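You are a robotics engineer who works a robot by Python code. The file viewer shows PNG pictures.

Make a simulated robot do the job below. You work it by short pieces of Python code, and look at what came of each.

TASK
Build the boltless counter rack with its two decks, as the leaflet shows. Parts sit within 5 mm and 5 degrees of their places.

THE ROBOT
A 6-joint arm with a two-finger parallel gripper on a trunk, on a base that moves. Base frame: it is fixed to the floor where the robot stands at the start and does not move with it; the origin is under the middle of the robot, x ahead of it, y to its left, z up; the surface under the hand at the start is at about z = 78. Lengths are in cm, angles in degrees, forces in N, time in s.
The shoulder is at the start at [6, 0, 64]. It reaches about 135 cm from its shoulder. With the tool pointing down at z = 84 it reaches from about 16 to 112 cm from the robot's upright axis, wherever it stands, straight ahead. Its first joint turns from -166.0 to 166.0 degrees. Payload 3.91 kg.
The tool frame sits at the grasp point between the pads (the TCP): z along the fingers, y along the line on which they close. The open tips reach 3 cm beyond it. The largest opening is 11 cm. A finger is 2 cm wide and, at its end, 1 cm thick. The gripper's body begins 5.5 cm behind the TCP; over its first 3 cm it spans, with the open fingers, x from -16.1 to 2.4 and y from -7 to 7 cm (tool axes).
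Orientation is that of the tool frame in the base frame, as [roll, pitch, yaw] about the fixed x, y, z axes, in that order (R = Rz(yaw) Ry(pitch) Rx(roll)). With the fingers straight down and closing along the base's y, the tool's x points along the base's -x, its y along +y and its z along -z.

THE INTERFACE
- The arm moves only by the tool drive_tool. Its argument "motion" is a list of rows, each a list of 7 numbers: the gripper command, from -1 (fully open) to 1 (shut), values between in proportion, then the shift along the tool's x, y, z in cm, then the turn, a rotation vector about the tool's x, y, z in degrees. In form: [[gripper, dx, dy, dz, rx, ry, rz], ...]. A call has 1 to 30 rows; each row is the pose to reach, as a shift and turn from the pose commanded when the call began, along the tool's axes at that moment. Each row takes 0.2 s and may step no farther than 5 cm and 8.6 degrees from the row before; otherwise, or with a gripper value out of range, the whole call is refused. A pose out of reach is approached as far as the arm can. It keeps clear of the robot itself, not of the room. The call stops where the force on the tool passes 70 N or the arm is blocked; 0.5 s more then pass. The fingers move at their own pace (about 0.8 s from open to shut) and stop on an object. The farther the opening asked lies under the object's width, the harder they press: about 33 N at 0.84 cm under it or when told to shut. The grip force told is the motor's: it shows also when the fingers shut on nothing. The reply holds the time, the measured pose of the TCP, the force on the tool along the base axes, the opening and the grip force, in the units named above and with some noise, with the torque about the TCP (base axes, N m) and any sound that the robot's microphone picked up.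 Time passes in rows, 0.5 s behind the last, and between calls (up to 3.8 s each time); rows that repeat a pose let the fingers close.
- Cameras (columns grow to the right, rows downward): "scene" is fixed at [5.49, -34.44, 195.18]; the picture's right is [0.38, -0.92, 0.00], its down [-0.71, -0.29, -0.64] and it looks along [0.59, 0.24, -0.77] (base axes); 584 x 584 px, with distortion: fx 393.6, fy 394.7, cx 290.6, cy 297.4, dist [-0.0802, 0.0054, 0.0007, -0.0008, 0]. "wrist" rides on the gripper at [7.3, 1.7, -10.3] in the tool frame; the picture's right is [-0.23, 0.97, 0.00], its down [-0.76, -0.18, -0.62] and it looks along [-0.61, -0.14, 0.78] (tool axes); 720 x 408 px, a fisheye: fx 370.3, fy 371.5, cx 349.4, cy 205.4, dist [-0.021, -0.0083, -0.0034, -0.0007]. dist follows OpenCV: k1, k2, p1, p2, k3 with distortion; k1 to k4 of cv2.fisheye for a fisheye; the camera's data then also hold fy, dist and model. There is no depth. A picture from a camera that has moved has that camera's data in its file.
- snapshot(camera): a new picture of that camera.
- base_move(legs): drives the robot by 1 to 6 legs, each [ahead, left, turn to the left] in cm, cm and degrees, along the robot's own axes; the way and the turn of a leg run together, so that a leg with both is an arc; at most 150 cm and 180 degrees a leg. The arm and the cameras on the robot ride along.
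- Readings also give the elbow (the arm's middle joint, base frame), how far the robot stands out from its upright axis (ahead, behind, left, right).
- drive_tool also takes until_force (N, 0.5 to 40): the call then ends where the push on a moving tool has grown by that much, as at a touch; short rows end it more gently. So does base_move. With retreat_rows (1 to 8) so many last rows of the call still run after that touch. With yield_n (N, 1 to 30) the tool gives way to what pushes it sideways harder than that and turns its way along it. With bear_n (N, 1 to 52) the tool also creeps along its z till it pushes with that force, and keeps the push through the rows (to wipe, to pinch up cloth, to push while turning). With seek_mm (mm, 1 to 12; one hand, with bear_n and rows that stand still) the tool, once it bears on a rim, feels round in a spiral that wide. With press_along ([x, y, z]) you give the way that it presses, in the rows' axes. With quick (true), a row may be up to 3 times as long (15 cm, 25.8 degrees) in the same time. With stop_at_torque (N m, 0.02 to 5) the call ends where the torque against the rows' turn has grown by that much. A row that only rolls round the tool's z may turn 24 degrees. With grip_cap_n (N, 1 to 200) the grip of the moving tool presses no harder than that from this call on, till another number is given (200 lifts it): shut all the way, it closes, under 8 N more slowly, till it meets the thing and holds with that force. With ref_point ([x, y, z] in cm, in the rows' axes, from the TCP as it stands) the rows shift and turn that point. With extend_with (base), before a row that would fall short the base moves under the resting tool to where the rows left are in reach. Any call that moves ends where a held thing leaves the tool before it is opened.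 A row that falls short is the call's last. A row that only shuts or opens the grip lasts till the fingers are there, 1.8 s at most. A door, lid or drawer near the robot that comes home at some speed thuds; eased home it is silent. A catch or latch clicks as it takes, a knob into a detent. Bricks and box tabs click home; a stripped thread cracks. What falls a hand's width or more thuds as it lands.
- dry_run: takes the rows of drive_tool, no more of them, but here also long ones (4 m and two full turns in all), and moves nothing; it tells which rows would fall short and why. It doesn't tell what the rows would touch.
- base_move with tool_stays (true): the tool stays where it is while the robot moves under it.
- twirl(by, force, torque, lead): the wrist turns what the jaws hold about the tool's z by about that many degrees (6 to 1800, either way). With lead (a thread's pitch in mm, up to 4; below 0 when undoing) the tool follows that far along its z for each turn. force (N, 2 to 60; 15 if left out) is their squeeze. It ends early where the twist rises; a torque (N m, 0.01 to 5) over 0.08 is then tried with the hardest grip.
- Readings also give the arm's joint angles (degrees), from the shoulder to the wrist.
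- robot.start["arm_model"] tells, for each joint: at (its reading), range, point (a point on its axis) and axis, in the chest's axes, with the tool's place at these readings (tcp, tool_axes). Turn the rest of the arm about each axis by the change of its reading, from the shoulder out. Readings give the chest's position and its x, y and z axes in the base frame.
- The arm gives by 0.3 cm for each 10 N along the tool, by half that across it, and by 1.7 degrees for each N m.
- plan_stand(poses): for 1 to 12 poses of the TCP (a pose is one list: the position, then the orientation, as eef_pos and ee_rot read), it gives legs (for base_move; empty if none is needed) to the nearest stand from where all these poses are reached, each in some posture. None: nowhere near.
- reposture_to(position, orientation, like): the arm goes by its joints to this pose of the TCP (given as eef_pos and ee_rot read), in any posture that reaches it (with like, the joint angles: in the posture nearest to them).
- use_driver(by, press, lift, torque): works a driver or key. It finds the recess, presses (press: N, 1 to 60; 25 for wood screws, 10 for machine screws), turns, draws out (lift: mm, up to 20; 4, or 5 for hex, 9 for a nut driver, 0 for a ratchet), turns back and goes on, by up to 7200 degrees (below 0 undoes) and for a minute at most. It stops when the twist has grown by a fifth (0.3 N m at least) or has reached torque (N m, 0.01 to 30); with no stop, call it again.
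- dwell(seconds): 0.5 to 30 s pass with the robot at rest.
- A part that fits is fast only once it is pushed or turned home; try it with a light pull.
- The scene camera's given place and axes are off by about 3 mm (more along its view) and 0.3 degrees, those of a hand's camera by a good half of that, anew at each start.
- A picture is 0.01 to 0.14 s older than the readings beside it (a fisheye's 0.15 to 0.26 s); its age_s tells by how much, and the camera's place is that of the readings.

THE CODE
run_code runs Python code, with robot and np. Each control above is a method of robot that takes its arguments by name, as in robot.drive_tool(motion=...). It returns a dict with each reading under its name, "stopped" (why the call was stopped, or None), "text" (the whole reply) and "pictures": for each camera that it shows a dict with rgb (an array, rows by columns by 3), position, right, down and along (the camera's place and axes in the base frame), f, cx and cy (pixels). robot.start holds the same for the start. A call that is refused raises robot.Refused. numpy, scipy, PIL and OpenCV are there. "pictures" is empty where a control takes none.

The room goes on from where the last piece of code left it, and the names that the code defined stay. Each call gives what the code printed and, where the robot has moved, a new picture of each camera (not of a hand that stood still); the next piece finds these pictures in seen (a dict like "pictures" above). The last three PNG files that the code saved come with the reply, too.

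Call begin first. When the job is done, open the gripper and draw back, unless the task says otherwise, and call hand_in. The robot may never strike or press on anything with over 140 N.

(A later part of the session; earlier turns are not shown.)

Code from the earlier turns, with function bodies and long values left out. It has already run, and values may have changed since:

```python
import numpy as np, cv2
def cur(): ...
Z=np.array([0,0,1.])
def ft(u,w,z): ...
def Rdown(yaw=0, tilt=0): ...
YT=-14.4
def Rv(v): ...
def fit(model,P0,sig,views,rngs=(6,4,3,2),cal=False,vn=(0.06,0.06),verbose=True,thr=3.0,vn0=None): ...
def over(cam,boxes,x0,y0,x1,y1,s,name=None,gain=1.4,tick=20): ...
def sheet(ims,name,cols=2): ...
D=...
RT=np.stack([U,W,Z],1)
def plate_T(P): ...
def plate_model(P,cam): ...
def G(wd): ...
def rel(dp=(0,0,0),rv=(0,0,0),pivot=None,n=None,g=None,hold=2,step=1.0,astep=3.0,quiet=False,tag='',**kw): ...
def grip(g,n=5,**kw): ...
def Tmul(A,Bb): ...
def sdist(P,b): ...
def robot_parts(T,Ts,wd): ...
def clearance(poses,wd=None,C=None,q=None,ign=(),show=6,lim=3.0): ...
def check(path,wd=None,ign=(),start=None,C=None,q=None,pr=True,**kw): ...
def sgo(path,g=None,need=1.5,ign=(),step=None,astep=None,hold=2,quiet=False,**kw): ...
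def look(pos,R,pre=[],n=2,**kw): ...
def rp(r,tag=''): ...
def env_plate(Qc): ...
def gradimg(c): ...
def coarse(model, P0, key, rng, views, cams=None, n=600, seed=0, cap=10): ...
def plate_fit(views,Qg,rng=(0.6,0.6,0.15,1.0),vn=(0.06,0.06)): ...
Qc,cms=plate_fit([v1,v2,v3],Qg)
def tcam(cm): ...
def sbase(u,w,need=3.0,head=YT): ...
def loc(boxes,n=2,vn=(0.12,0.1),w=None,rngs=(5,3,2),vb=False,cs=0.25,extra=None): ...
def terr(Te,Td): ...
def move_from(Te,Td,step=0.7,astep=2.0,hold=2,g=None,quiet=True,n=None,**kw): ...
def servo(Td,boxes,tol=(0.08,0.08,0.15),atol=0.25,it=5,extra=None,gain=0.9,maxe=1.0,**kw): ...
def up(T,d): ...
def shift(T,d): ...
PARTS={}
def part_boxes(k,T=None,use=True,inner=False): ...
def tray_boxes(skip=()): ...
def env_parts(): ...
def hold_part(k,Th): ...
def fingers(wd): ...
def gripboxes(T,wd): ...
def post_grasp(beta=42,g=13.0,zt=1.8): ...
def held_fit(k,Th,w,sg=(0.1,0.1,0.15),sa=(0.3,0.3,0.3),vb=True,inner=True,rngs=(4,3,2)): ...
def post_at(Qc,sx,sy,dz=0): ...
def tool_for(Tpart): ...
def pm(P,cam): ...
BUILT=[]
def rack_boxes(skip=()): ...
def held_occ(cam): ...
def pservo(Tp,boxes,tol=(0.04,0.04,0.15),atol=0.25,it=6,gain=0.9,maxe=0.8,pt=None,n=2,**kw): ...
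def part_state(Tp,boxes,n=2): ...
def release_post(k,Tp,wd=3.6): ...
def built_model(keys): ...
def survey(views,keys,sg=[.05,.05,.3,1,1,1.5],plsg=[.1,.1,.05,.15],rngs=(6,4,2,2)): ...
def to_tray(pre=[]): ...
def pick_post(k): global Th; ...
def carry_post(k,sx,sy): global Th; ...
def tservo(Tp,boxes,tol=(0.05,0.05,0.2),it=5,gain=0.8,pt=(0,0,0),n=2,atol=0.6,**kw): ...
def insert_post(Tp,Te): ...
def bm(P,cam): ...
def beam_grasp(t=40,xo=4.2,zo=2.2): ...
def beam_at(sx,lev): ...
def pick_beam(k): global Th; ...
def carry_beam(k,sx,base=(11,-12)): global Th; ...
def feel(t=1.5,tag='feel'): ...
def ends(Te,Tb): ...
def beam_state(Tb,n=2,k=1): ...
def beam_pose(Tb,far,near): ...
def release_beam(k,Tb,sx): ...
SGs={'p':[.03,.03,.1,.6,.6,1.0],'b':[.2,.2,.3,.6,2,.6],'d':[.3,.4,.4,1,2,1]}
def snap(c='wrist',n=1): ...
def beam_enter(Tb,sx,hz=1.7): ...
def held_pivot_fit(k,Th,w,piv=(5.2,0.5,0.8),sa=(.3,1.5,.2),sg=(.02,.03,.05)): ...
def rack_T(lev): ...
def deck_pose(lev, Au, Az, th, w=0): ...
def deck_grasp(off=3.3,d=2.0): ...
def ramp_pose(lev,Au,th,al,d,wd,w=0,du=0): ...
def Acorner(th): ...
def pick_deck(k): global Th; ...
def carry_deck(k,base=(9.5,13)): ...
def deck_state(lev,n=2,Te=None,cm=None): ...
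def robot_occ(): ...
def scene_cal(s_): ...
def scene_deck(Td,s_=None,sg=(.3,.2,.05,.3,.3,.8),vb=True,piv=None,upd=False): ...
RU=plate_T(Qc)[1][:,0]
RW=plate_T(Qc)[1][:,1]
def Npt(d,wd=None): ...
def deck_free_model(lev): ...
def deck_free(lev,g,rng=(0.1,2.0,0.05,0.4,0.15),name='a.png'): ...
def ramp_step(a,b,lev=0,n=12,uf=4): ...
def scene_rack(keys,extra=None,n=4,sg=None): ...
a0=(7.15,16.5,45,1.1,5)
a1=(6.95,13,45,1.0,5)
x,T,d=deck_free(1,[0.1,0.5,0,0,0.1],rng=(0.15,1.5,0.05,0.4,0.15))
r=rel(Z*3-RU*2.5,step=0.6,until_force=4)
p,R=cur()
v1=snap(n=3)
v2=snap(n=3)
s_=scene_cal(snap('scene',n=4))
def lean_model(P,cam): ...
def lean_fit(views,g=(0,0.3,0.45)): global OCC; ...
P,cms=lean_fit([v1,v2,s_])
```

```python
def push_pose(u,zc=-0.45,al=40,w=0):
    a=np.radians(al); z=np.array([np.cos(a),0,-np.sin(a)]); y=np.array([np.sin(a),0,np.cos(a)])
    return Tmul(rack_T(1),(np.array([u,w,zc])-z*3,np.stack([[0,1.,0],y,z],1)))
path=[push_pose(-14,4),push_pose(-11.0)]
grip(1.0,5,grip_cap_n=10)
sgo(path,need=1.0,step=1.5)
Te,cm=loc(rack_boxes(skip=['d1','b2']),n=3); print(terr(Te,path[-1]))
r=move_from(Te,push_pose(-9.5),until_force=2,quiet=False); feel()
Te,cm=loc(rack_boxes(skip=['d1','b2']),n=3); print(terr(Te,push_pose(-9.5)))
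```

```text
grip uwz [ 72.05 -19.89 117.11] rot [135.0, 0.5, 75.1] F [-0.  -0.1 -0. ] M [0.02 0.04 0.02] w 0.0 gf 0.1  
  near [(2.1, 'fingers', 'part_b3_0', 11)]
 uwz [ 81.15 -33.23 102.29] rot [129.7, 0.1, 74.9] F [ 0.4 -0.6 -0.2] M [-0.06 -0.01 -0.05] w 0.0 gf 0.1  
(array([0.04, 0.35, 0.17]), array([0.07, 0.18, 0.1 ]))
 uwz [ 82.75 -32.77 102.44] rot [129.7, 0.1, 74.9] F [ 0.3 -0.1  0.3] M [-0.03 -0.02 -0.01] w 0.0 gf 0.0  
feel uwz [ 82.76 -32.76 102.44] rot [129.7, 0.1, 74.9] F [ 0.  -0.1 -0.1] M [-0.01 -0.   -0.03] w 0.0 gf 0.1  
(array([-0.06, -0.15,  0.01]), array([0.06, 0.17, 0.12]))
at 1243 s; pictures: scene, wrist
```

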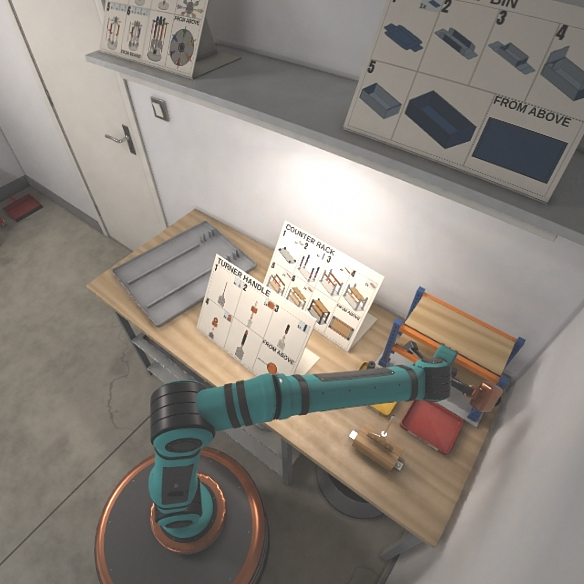

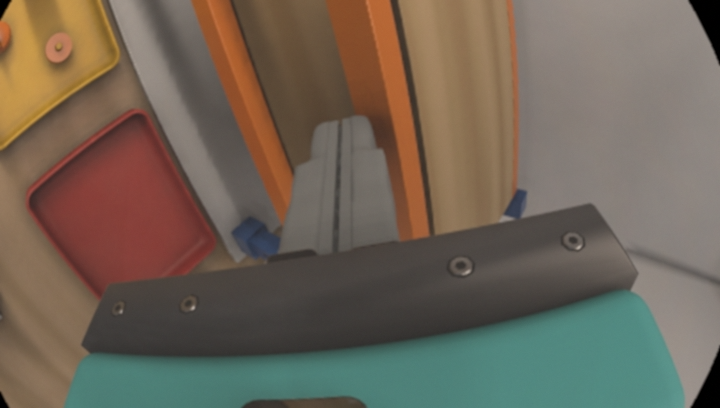

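```python
r=rel(RU*1.35,n=24,until_force=2.5); feel()
v=snap(n=3); s_=scene_cal(snap('scene',n=4)); P,cms=lean_fit([v,s_],g=(0.45,0.45,0.5))
_=sheet([over(cms[0],lean_model(P,None),140,0,600,280,1.9,gain=1.1),over(cms[1],lean_model(P,None),375,280,535,425,5,gain=1.1)],'a.png')
```

```text
uwz [ 83.82 -32.75 102.44] rot [129.7, 0.1, 74.8] F [-1.1 -0.4 -0.5] M [ 0.    0.02 -0.02] w 0.0 gf 0.0 stopped in row 24: FORCE 
feel uwz [ 83.81 -32.8  102.42] rot [129.8, 0.0, 75.2] F [-1.4 -0.4  0.8] M [-0.02  0.   -0.01] w 0.0 gf 0.1  
n 467 med|r| 0.17 inl 0.94
   pl [94.558, -33.074, 78.99, -0.483] +- [0.03, 0.04, 0.03, 0.08]
   L [0.641, 0.429, 0.0] +- [0.06, 0.08, 0.01]
   d1 [0.508, -0.145, 0.034, -0.059, -0.22, -0.076] +- [0.1, 0.08, 0.05, 0.19, 0.21, 0.28]
at 1251 s; pictures: scene, wrist, a.png
```

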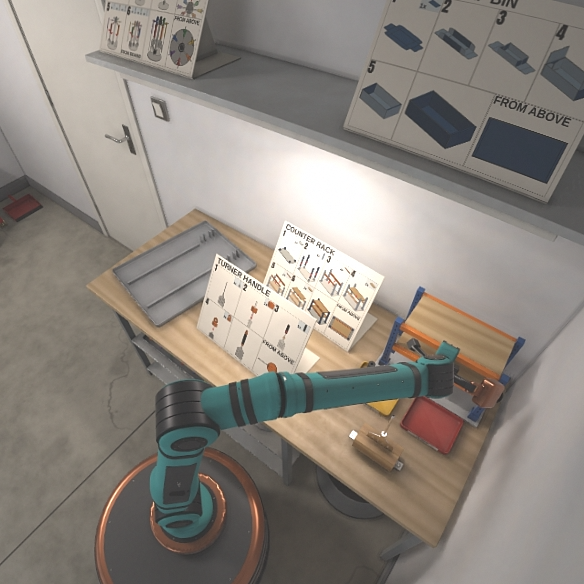

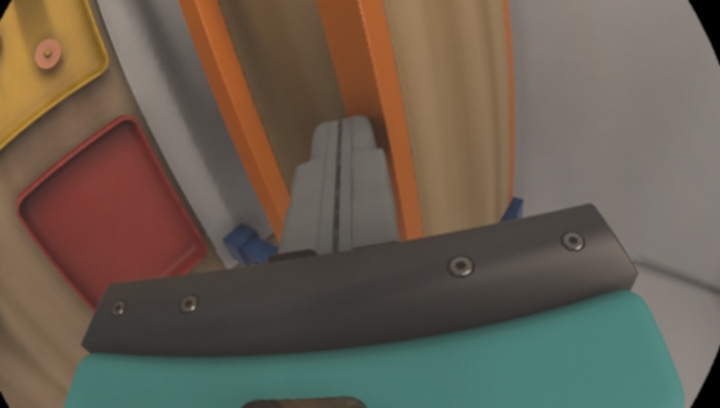

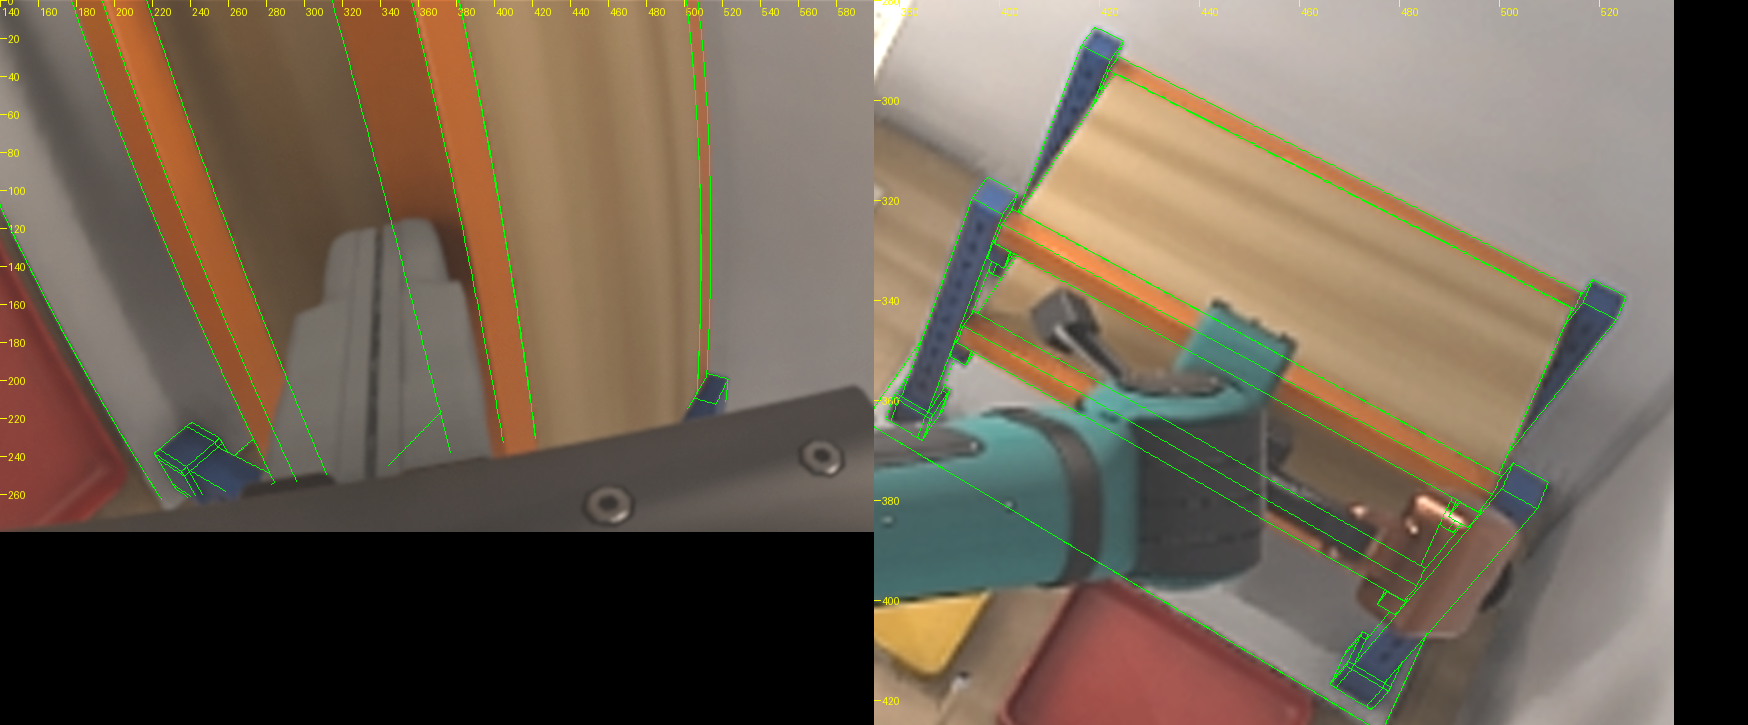

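```python
r=rel(-RU*1.5,n=20); feel(2)
v=snap(n=3); s_=scene_cal(snap('scene',n=4)); P,cms=lean_fit([v,s_],g=(0.2,0.1,0.1))
_=sheet([over(cms[0],lean_model(P,None),140,0,600,280,1.9,gain=1.1),over(cms[1],lean_model(P,None),375,280,535,425,5,gain=1.1)],'a.png')
```

```text
uwz [ 82.48 -32.75 102.48] rot [129.8, 0.0, 75.2] F [ 0.1 -0.1  0. ] M [-0.    0.01 -0.01] w 0.0 gf 0.1  
feel uwz [ 82.48 -32.75 102.48] rot [129.8, 0.0, 75.2] F [-0.1  0.  -0.1] M [-0.    0.02  0.03] w 0.0 gf 0.0  
n 476 med|r| 0.19 inl 0.94
   pl [94.588, -33.045, 78.987, -0.48] +- [0.03, 0.04, 0.03, 0.08]
   L [0.219, -0.015, 0.0] +- [0.06, 0.09, 0.01]
   d1 [0.089, -0.146, 0.022, -0.082, -0.091, -0.023] +- [0.11, 0.08, 0.05, 0.18, 0.2, 0.28]
at 1258 s; pictures: scene, wrist, a.png
```

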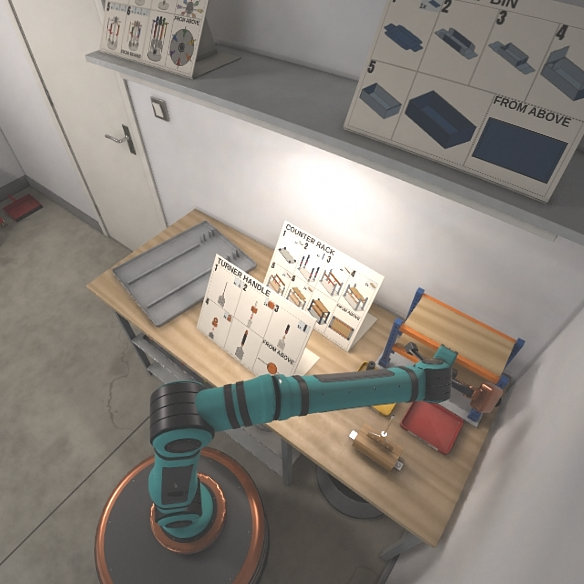

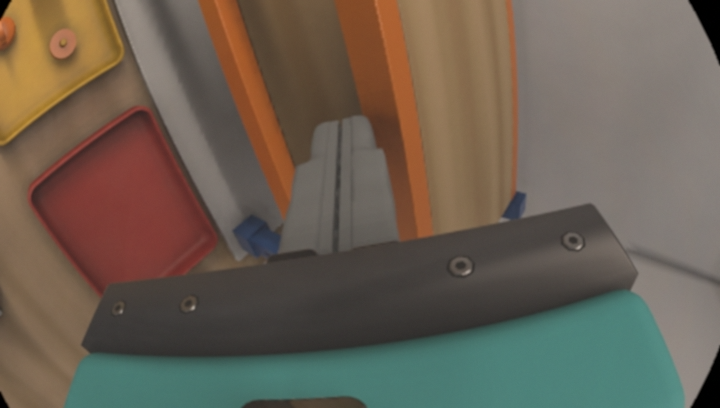

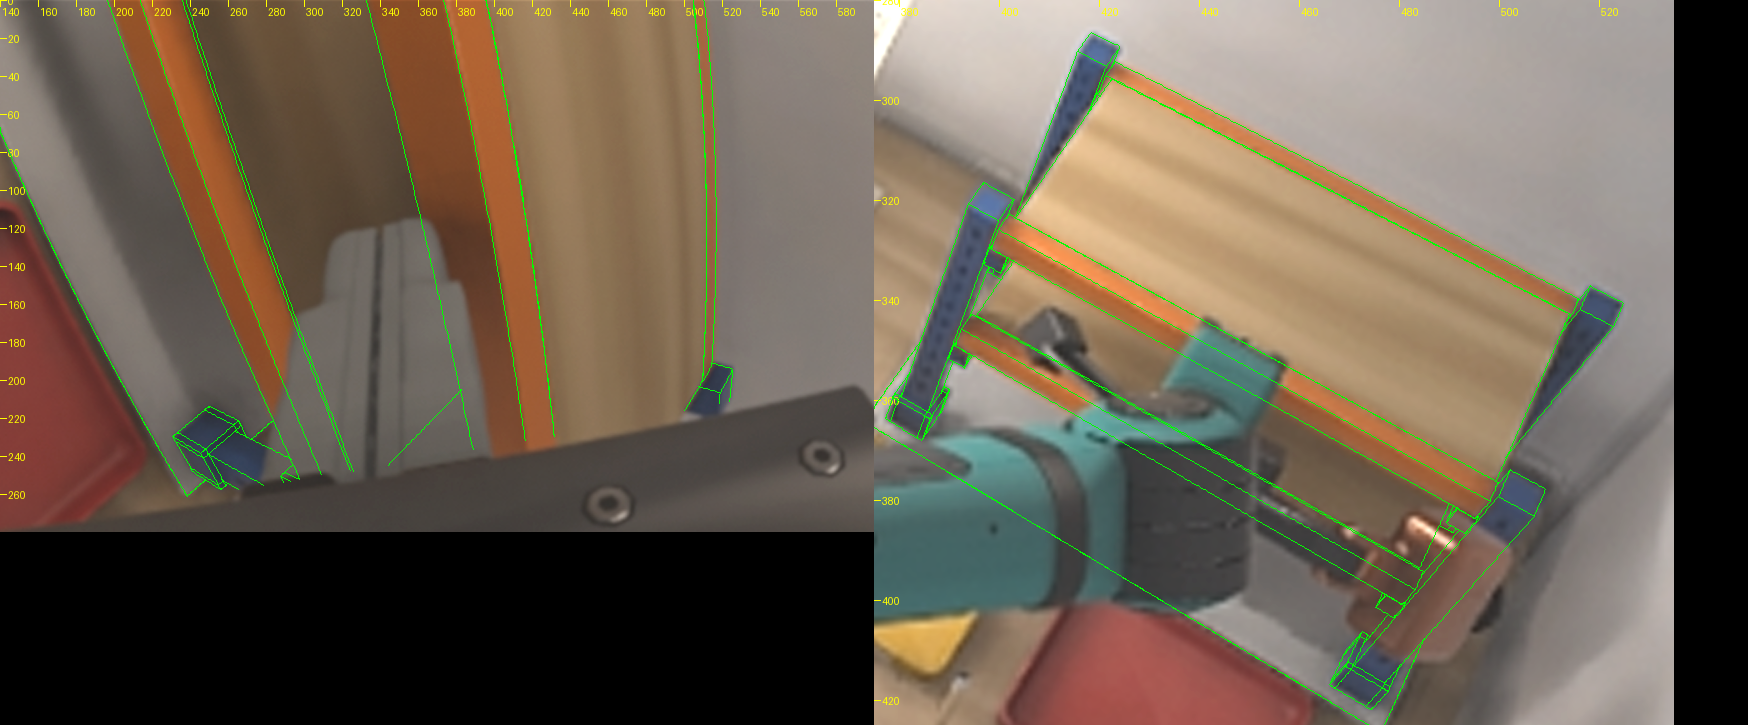

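```python
r=rel(-RU*3+Z*1,step=0.8)
p,R=cur()
sgo([(p+Z*9-RU*2,R)],need=0.8); grip(-1.0,5,grip_cap_n=200)
sgo([(ft(74,-28,116),R)],need=0.8); v1=snap(n=3)
sgo([(ft(72,-33,116),Rdown(YT,10))],need=1.0); v2=snap(n=3)
sgo([(ft(68,-33,111),Rdown(YT,35))],need=1.0); v3=snap(n=3)
sgo([(ft(66,-8,114),Rdown(YT,35))],need=1.0); v4=snap(n=3)
sgo([(ft(58,10,122),Rdown(YT,20))],need=1.0)
s_=scene_cal(snap('scene',n=5))
P,cms,bx=survey([v1,v2,v3,v4,s_],['p0','p1','p2','p3','b0','b1','b2','b3','d0','d1'],sg=SGs)
_=over(cms[2],bx,100,0,620,300,2.4,'a.png',gain=1.1)
_=over(cms[3],[],200,0,720,280,2.6,'b.png',gain=1.0)
_=over(cms[4],[],250,210,540,460,4.5,'c.png',gain=1.0)
```

```text
uwz [ 79.5  -32.85 103.34] rot [129.8, 0.0, 75.2] F [-0.1 -0.1 -0.2] M [0.01 0.05 0.02] w 0.0 gf 0.0  
 uwz [ 77.39 -32.84 112.32] rot [129.8, 0.0, 75.2] F [-0.1  0.2  0.2] M [-0.01 -0.05 -0.04] w 0.0 gf 0.0  
grip uwz [ 77.43 -32.84 112.32] rot [129.9, -0.1, 75.3] F [-0.2  0.1  0. ] M [ 0.01 -0.01 -0.01] w 11.01 gf 0.1  
 uwz [ 74.06 -28.   116.07] rot [129.9, -0.1, 75.3] F [-0.4  0.4  0.2] M [ 0.01  0.02 -0.02] w 11.01 gf 0.1  
 uwz [ 71.88 -32.83 116.12] rot [-179.6, 10.3, 165.6] F [-0.3  0.1 -0.2] M [0.05 0.01 0.04] w 11.01 gf 0.1  
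 uwz [ 67.85 -32.94 111.  ] rot [179.6, 35.0, 165.0] F [ 0.2 -0.6 -0.2] M [ 0.02  0.03 -0.01] w 11.01 gf 0.0  
 uwz [ 66.2   -8.   113.82] rot [-179.7, 35.0, 165.7] F [0.  0.3 0. ] M [-0.   -0.02 -0.03] w 11.01 gf 0.0  
 uwz [ 57.8    9.9  121.85] rot [179.8, 20.0, 165.6] F [-0.3  0.3 -0.3] M [-0.02  0.   -0.03] w 11.01 gf 0.0  
n 2569 med|r| 0.22 inl 0.88
   pl [94.525, -33.048, 78.983, -0.508] +- [0.04, 0.03, 0.04, 0.07]
   p0 [0.005, 0.002, 0.005, -0.045, 0.128, 0.645] +- [0.03, 0.03, 0.05, 0.11, 0.19, 0.65]
   p1 [-0.002, -0.003, -0.038, 0.093, -0.21, -0.357] +- [0.03, 0.03, 0.06, 0.15, 0.36, 0.91]
   p2 [-0.002, 0.0, -0.065, -0.193, -0.161, -0.032] +- [0.03, 0.03, 0.07, 0.21, 0.31, 0.98]
   p3 [0.011, 0.008, -0.026, -0.243, 0.334, -0.754] +- [0.03, 0.03, 0.06, 0.16, 0.19, 0.72]
   b0 [0.099, 0.069, -0.021, -0.196, -3.006, -0.272] +- [0.05, 0.05, 0.05, 0.25, 0.68, 0.21]
   b1 [0.123, 0.019, 0.45, -0.024, 0.67, 0.104] +- [0.18, 0.13, 0.12, 0.32, 1.96, 0.53]
   b2 [-0.062, -0.015, -0.008, -0.007, -1.03, 0.059] +- [0.11, 0.08, 0.06, 0.19, 1.26, 0.35]
   b3 [0.208, 0.064, -0.017, -0.111, -1.475, -0.087] +- [0.05, 0.08, 0.05, 0.17, 0.64, 0.21]
   d0 [-0.222, 0.158, 0.348, 0.061, -3.134, 0.173] +- [0.06, 0.06, 0.06, 0.26, 0.22, 0.28]
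   d1 [0.064, -0.152, -0.038, -0.246, 0.146, -0.289] +- [0.06, 0.05, 0.04, 0.13, 0.14, 0.21]
at 1278 s; pictures: scene, wrist, a.png, b.png, c.png
```

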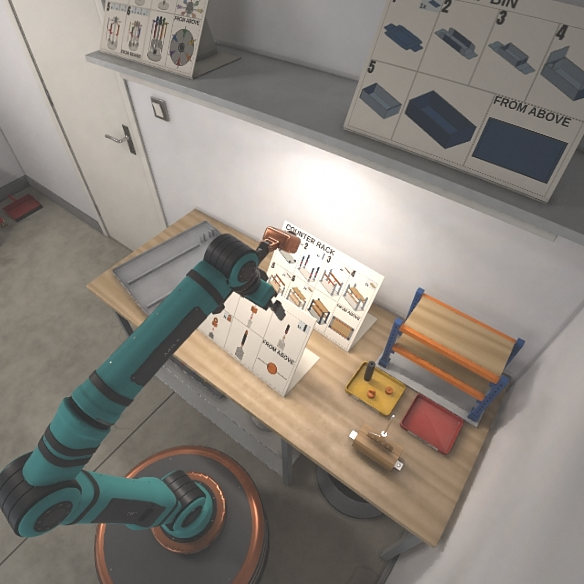

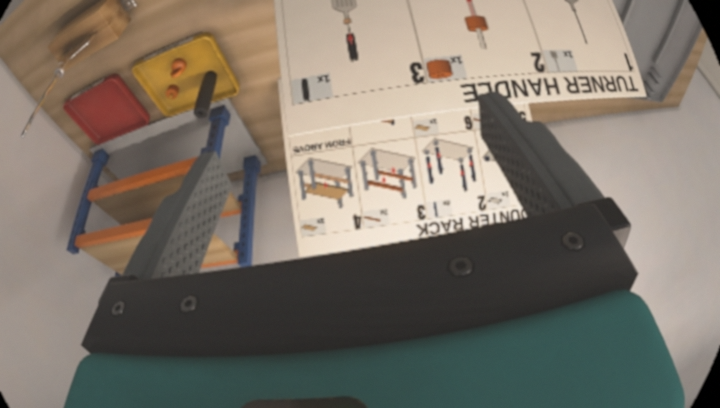

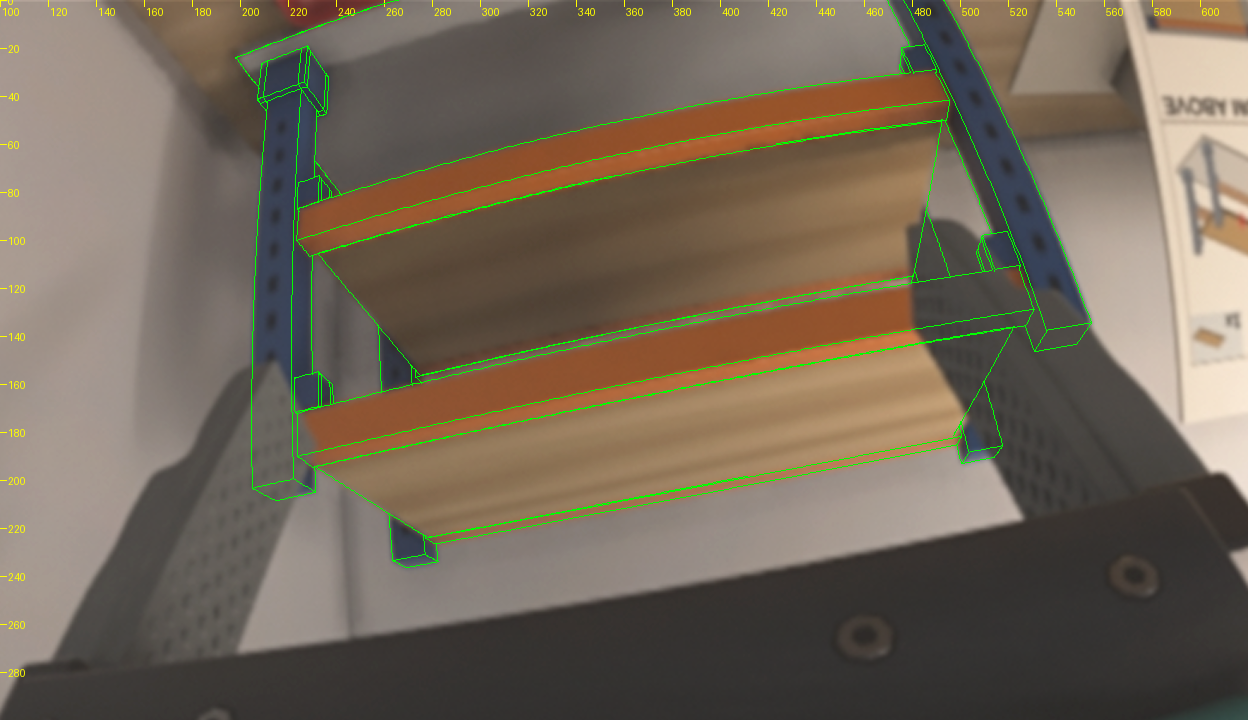

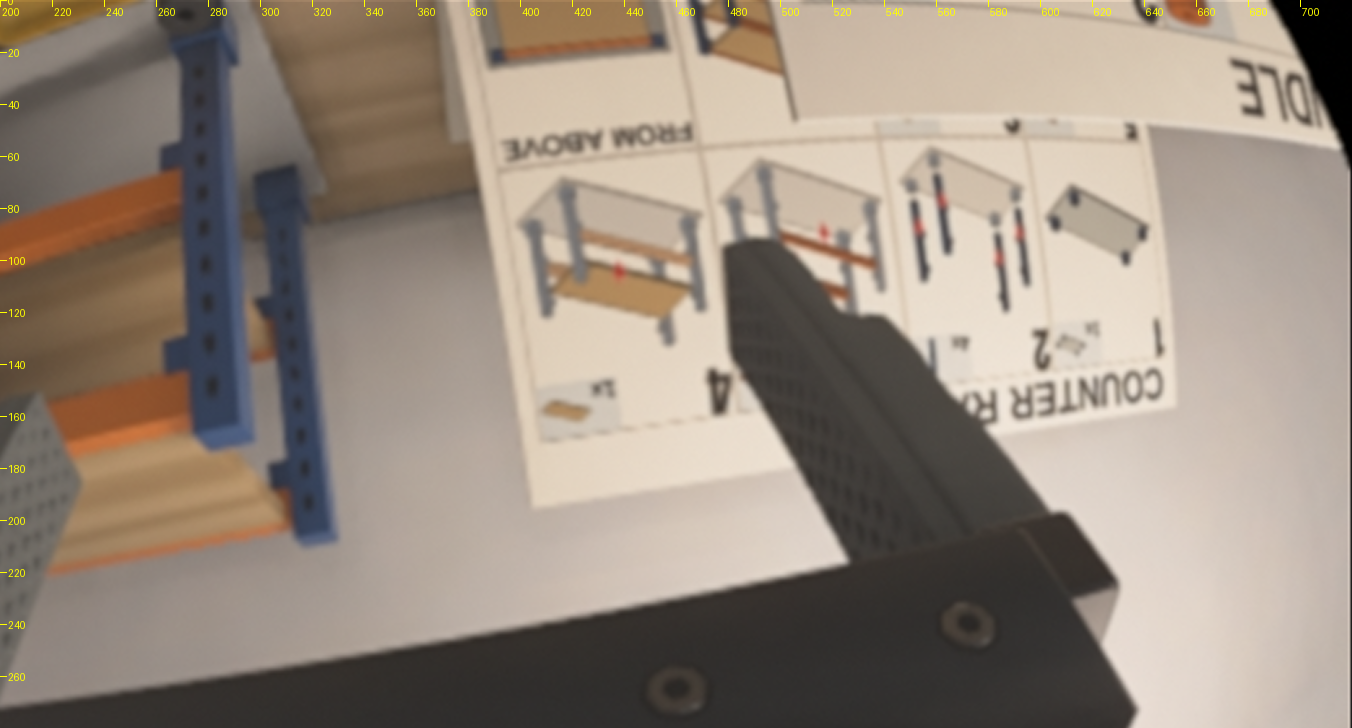

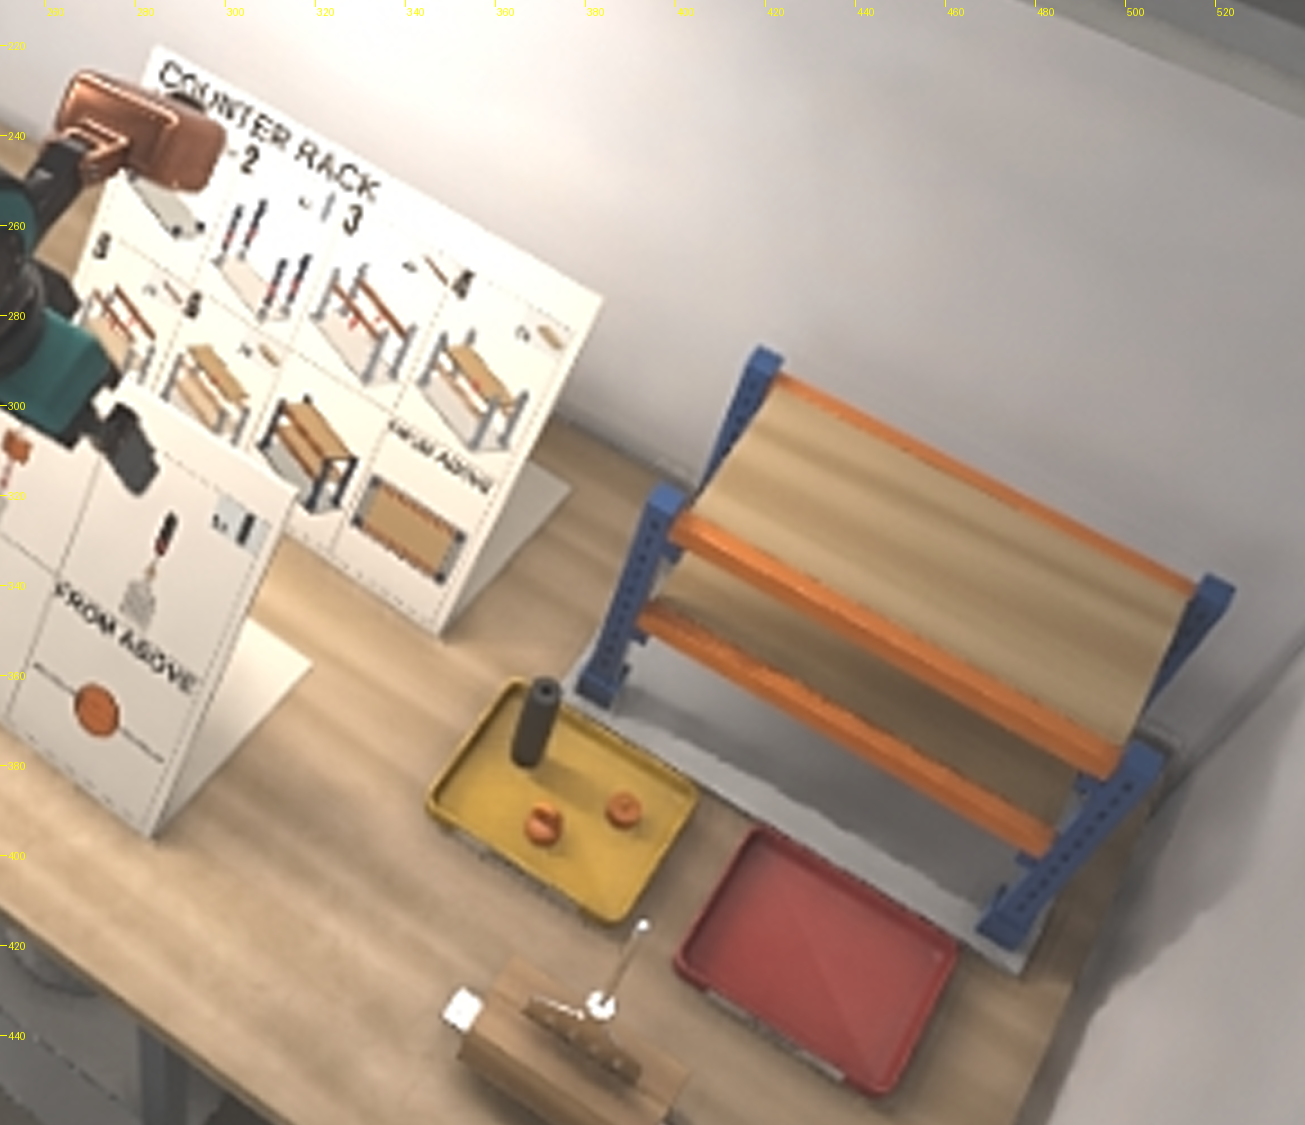

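```python
sg2={'p':SGs['p'],'b':[.15,.15,.15,.4,1.5,.4],'d':[.2,.3,.15,.5,.7,.6]}
Pn,cmn,bxn=survey([v1,v2,v3,v4,s_],['b0','b1','b2','b3','d0','d1'],sg=sg2,rngs=(2,1.5,1.5))
nom=rack_boxes()
_=sheet([over(cmn[2],[],240,90,500,180,3.2,gain=1.3),over(cmn[2],nom,240,90,500,180,3.2,gain=1.3)],'a.png')
_=sheet([over(cmn[3],[],150,50,340,220,4.2,gain=1.3),over(cmn[3],nom,150,50,340,220,4.2,gain=1.3)],'b.png')
_=over(cmn[4],nom,370,275,535,430,7,'c.png',gain=1.1)
```

```text
n 2585 med|r| 0.23 inl 0.91
   pl [94.469, -33.075, 78.987, -0.526] +- [0.03, 0.02, 0.03, 0.06]
   b0 [0.025, 0.036, -0.0, -0.15, -2.644, -0.234] +- [0.04, 0.04, 0.04, 0.21, 0.65, 0.18]
   b1 [-0.07, -0.059, -0.121, -0.076, 0.47, 0.012] +- [0.13, 0.12, 0.07, 0.23, 1.25, 0.36]
   b2 [-0.058, -0.046, -0.02, -0.036, -1.962, 0.012] +- [0.08, 0.07, 0.04, 0.16, 0.98, 0.29]
   b3 [0.134, 0.037, 0.006, -0.072, -1.322, -0.069] +- [0.04, 0.07, 0.04, 0.15, 0.61, 0.19]
   d0 [-0.332, 0.033, 0.07, -0.075, -0.329, -0.053] +- [0.05, 0.04, 0.04, 0.2, 0.22, 0.22]
   d1 [-0.008, -0.179, -0.011, -0.216, 0.126, -0.284] +- [0.05, 0.04, 0.04, 0.12, 0.13, 0.2]
at 1278 s; pictures: a.png, b.png, c.png
```

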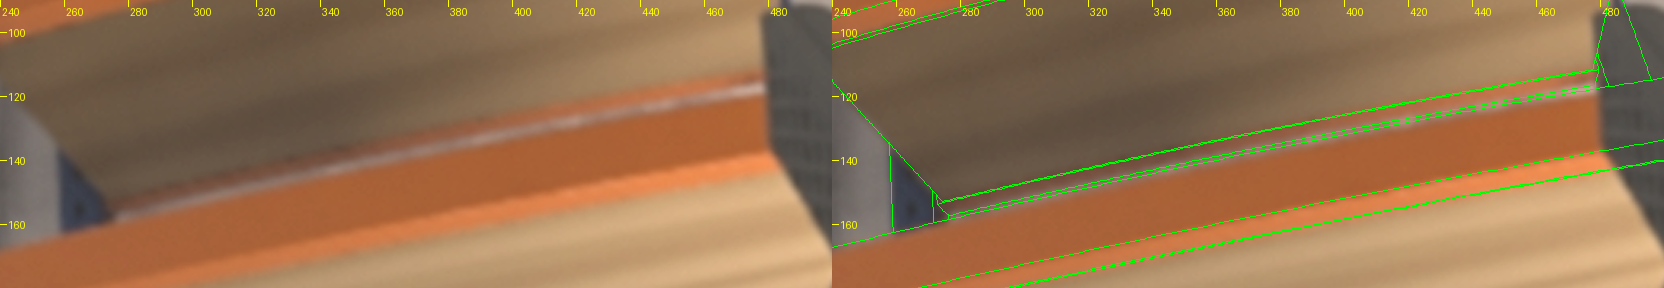

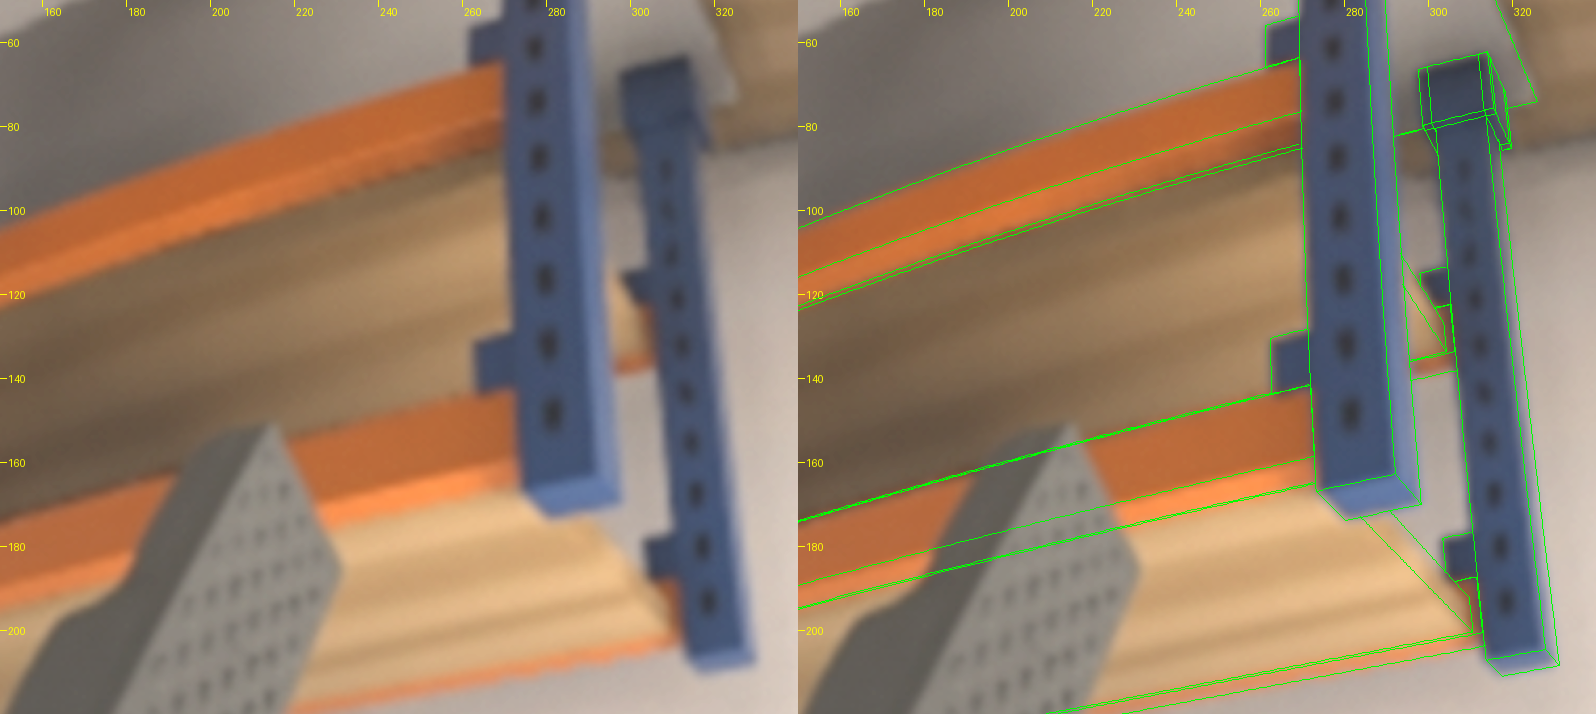

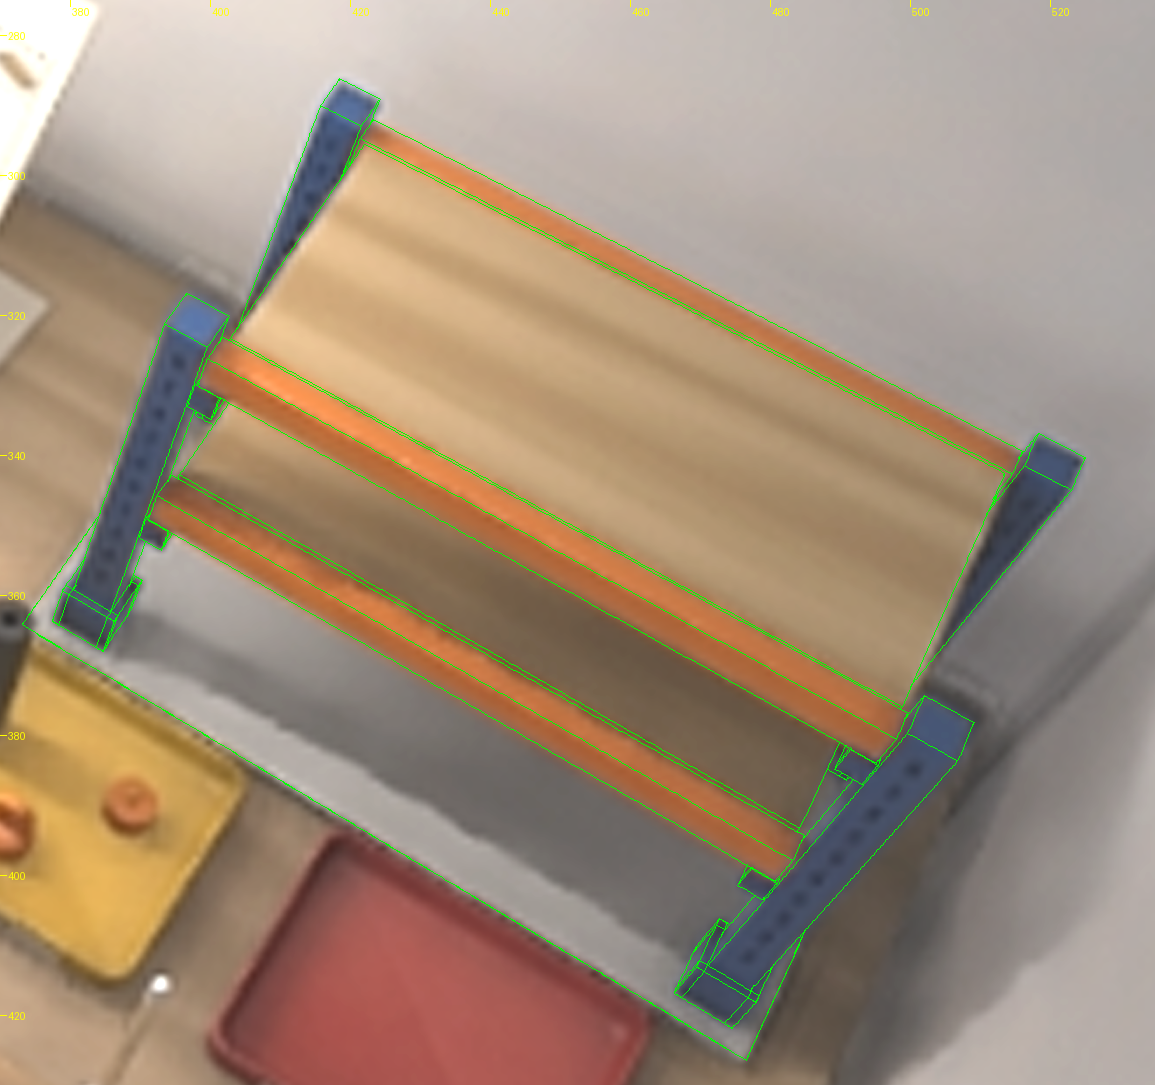

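```python
sgo([(ft(48,12,120),Rdown(YT,0))],need=2.0,g=-1.0)
feel(5)
s2=snap('scene',n=3)
from PIL import Image
a=np.asarray(robot.start['pictures']['scene']['rgb']); b=np.asarray(s2['rgb']).clip(0,255).astype(np.uint8)
im=np.concatenate([a[190:560,70:550],b[190:560,70:550]],1)
Image.fromarray(im).resize((1728,666),Image.LANCZOS).save('a.png')
P,cms=lean_fit([scene_cal(s2)],g=(0.1,0,0.05))
```

```text
uwz [ 48.07  11.95 120.15] rot [-179.7, -0.1, 165.8] F [-0.8  0.1 -0.2] M [ 0.   -0.02  0.  ] w 11.01 gf 0.1  
feel uwz [ 48.08  11.95 120.15] rot [-179.7, -0.2, 165.9] F [0.  0.  0.1] M [0.02 0.05 0.  ] w 11.01 gf 0.0  
n 491 med|r| 0.21 inl 0.92
   pl [94.573, -33.073, 78.995, -0.471] +- [0.04, 0.04, 0.03, 0.09]
   L [0.216, 0.012, 0.0] +- [0.08, 0.09, 0.01]
   d1 [0.157, -0.138, 0.023, -0.017, 0.172, 0.039] +- [0.11, 0.08, 0.09, 0.28, 0.38, 0.33]
at 1284 s; pictures: scene, wrist, a.png
```

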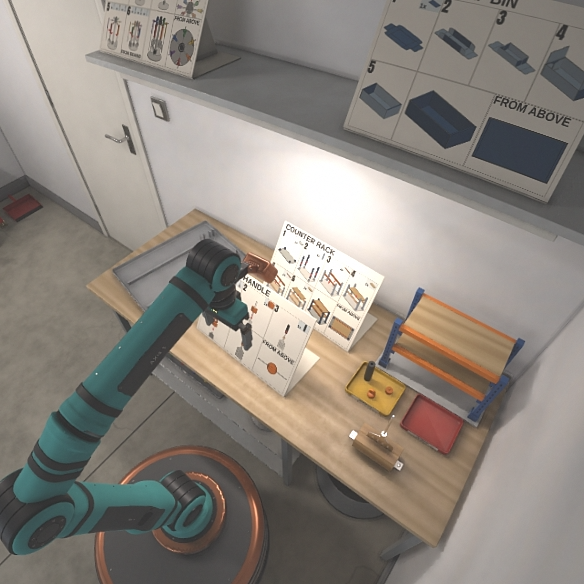

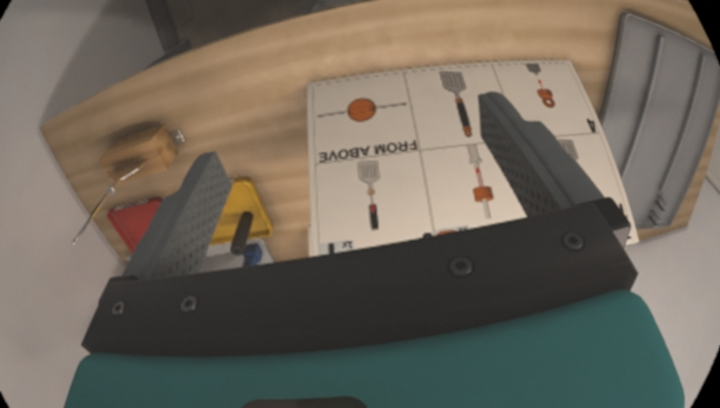

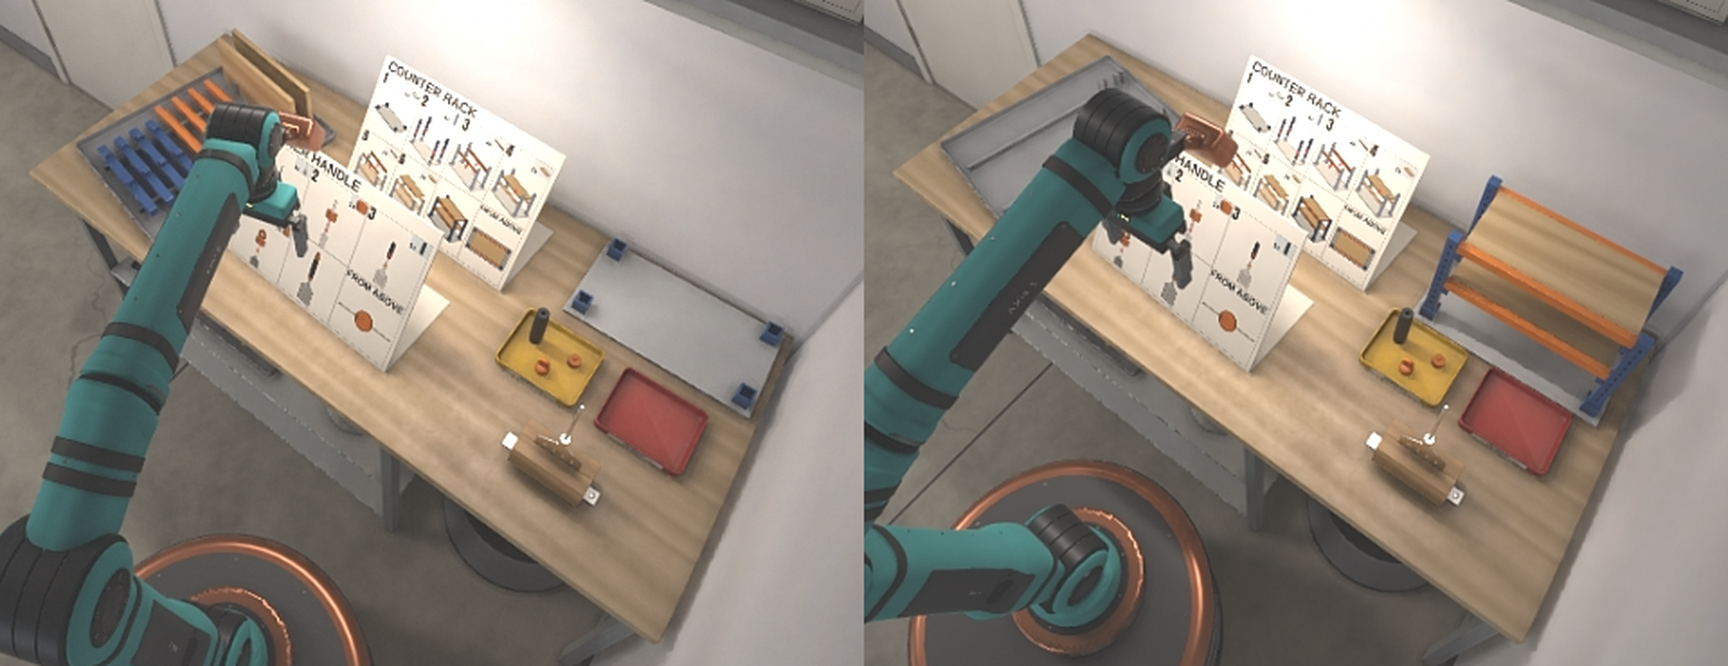

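Request:
hand_in()

```text
Handed in.
```

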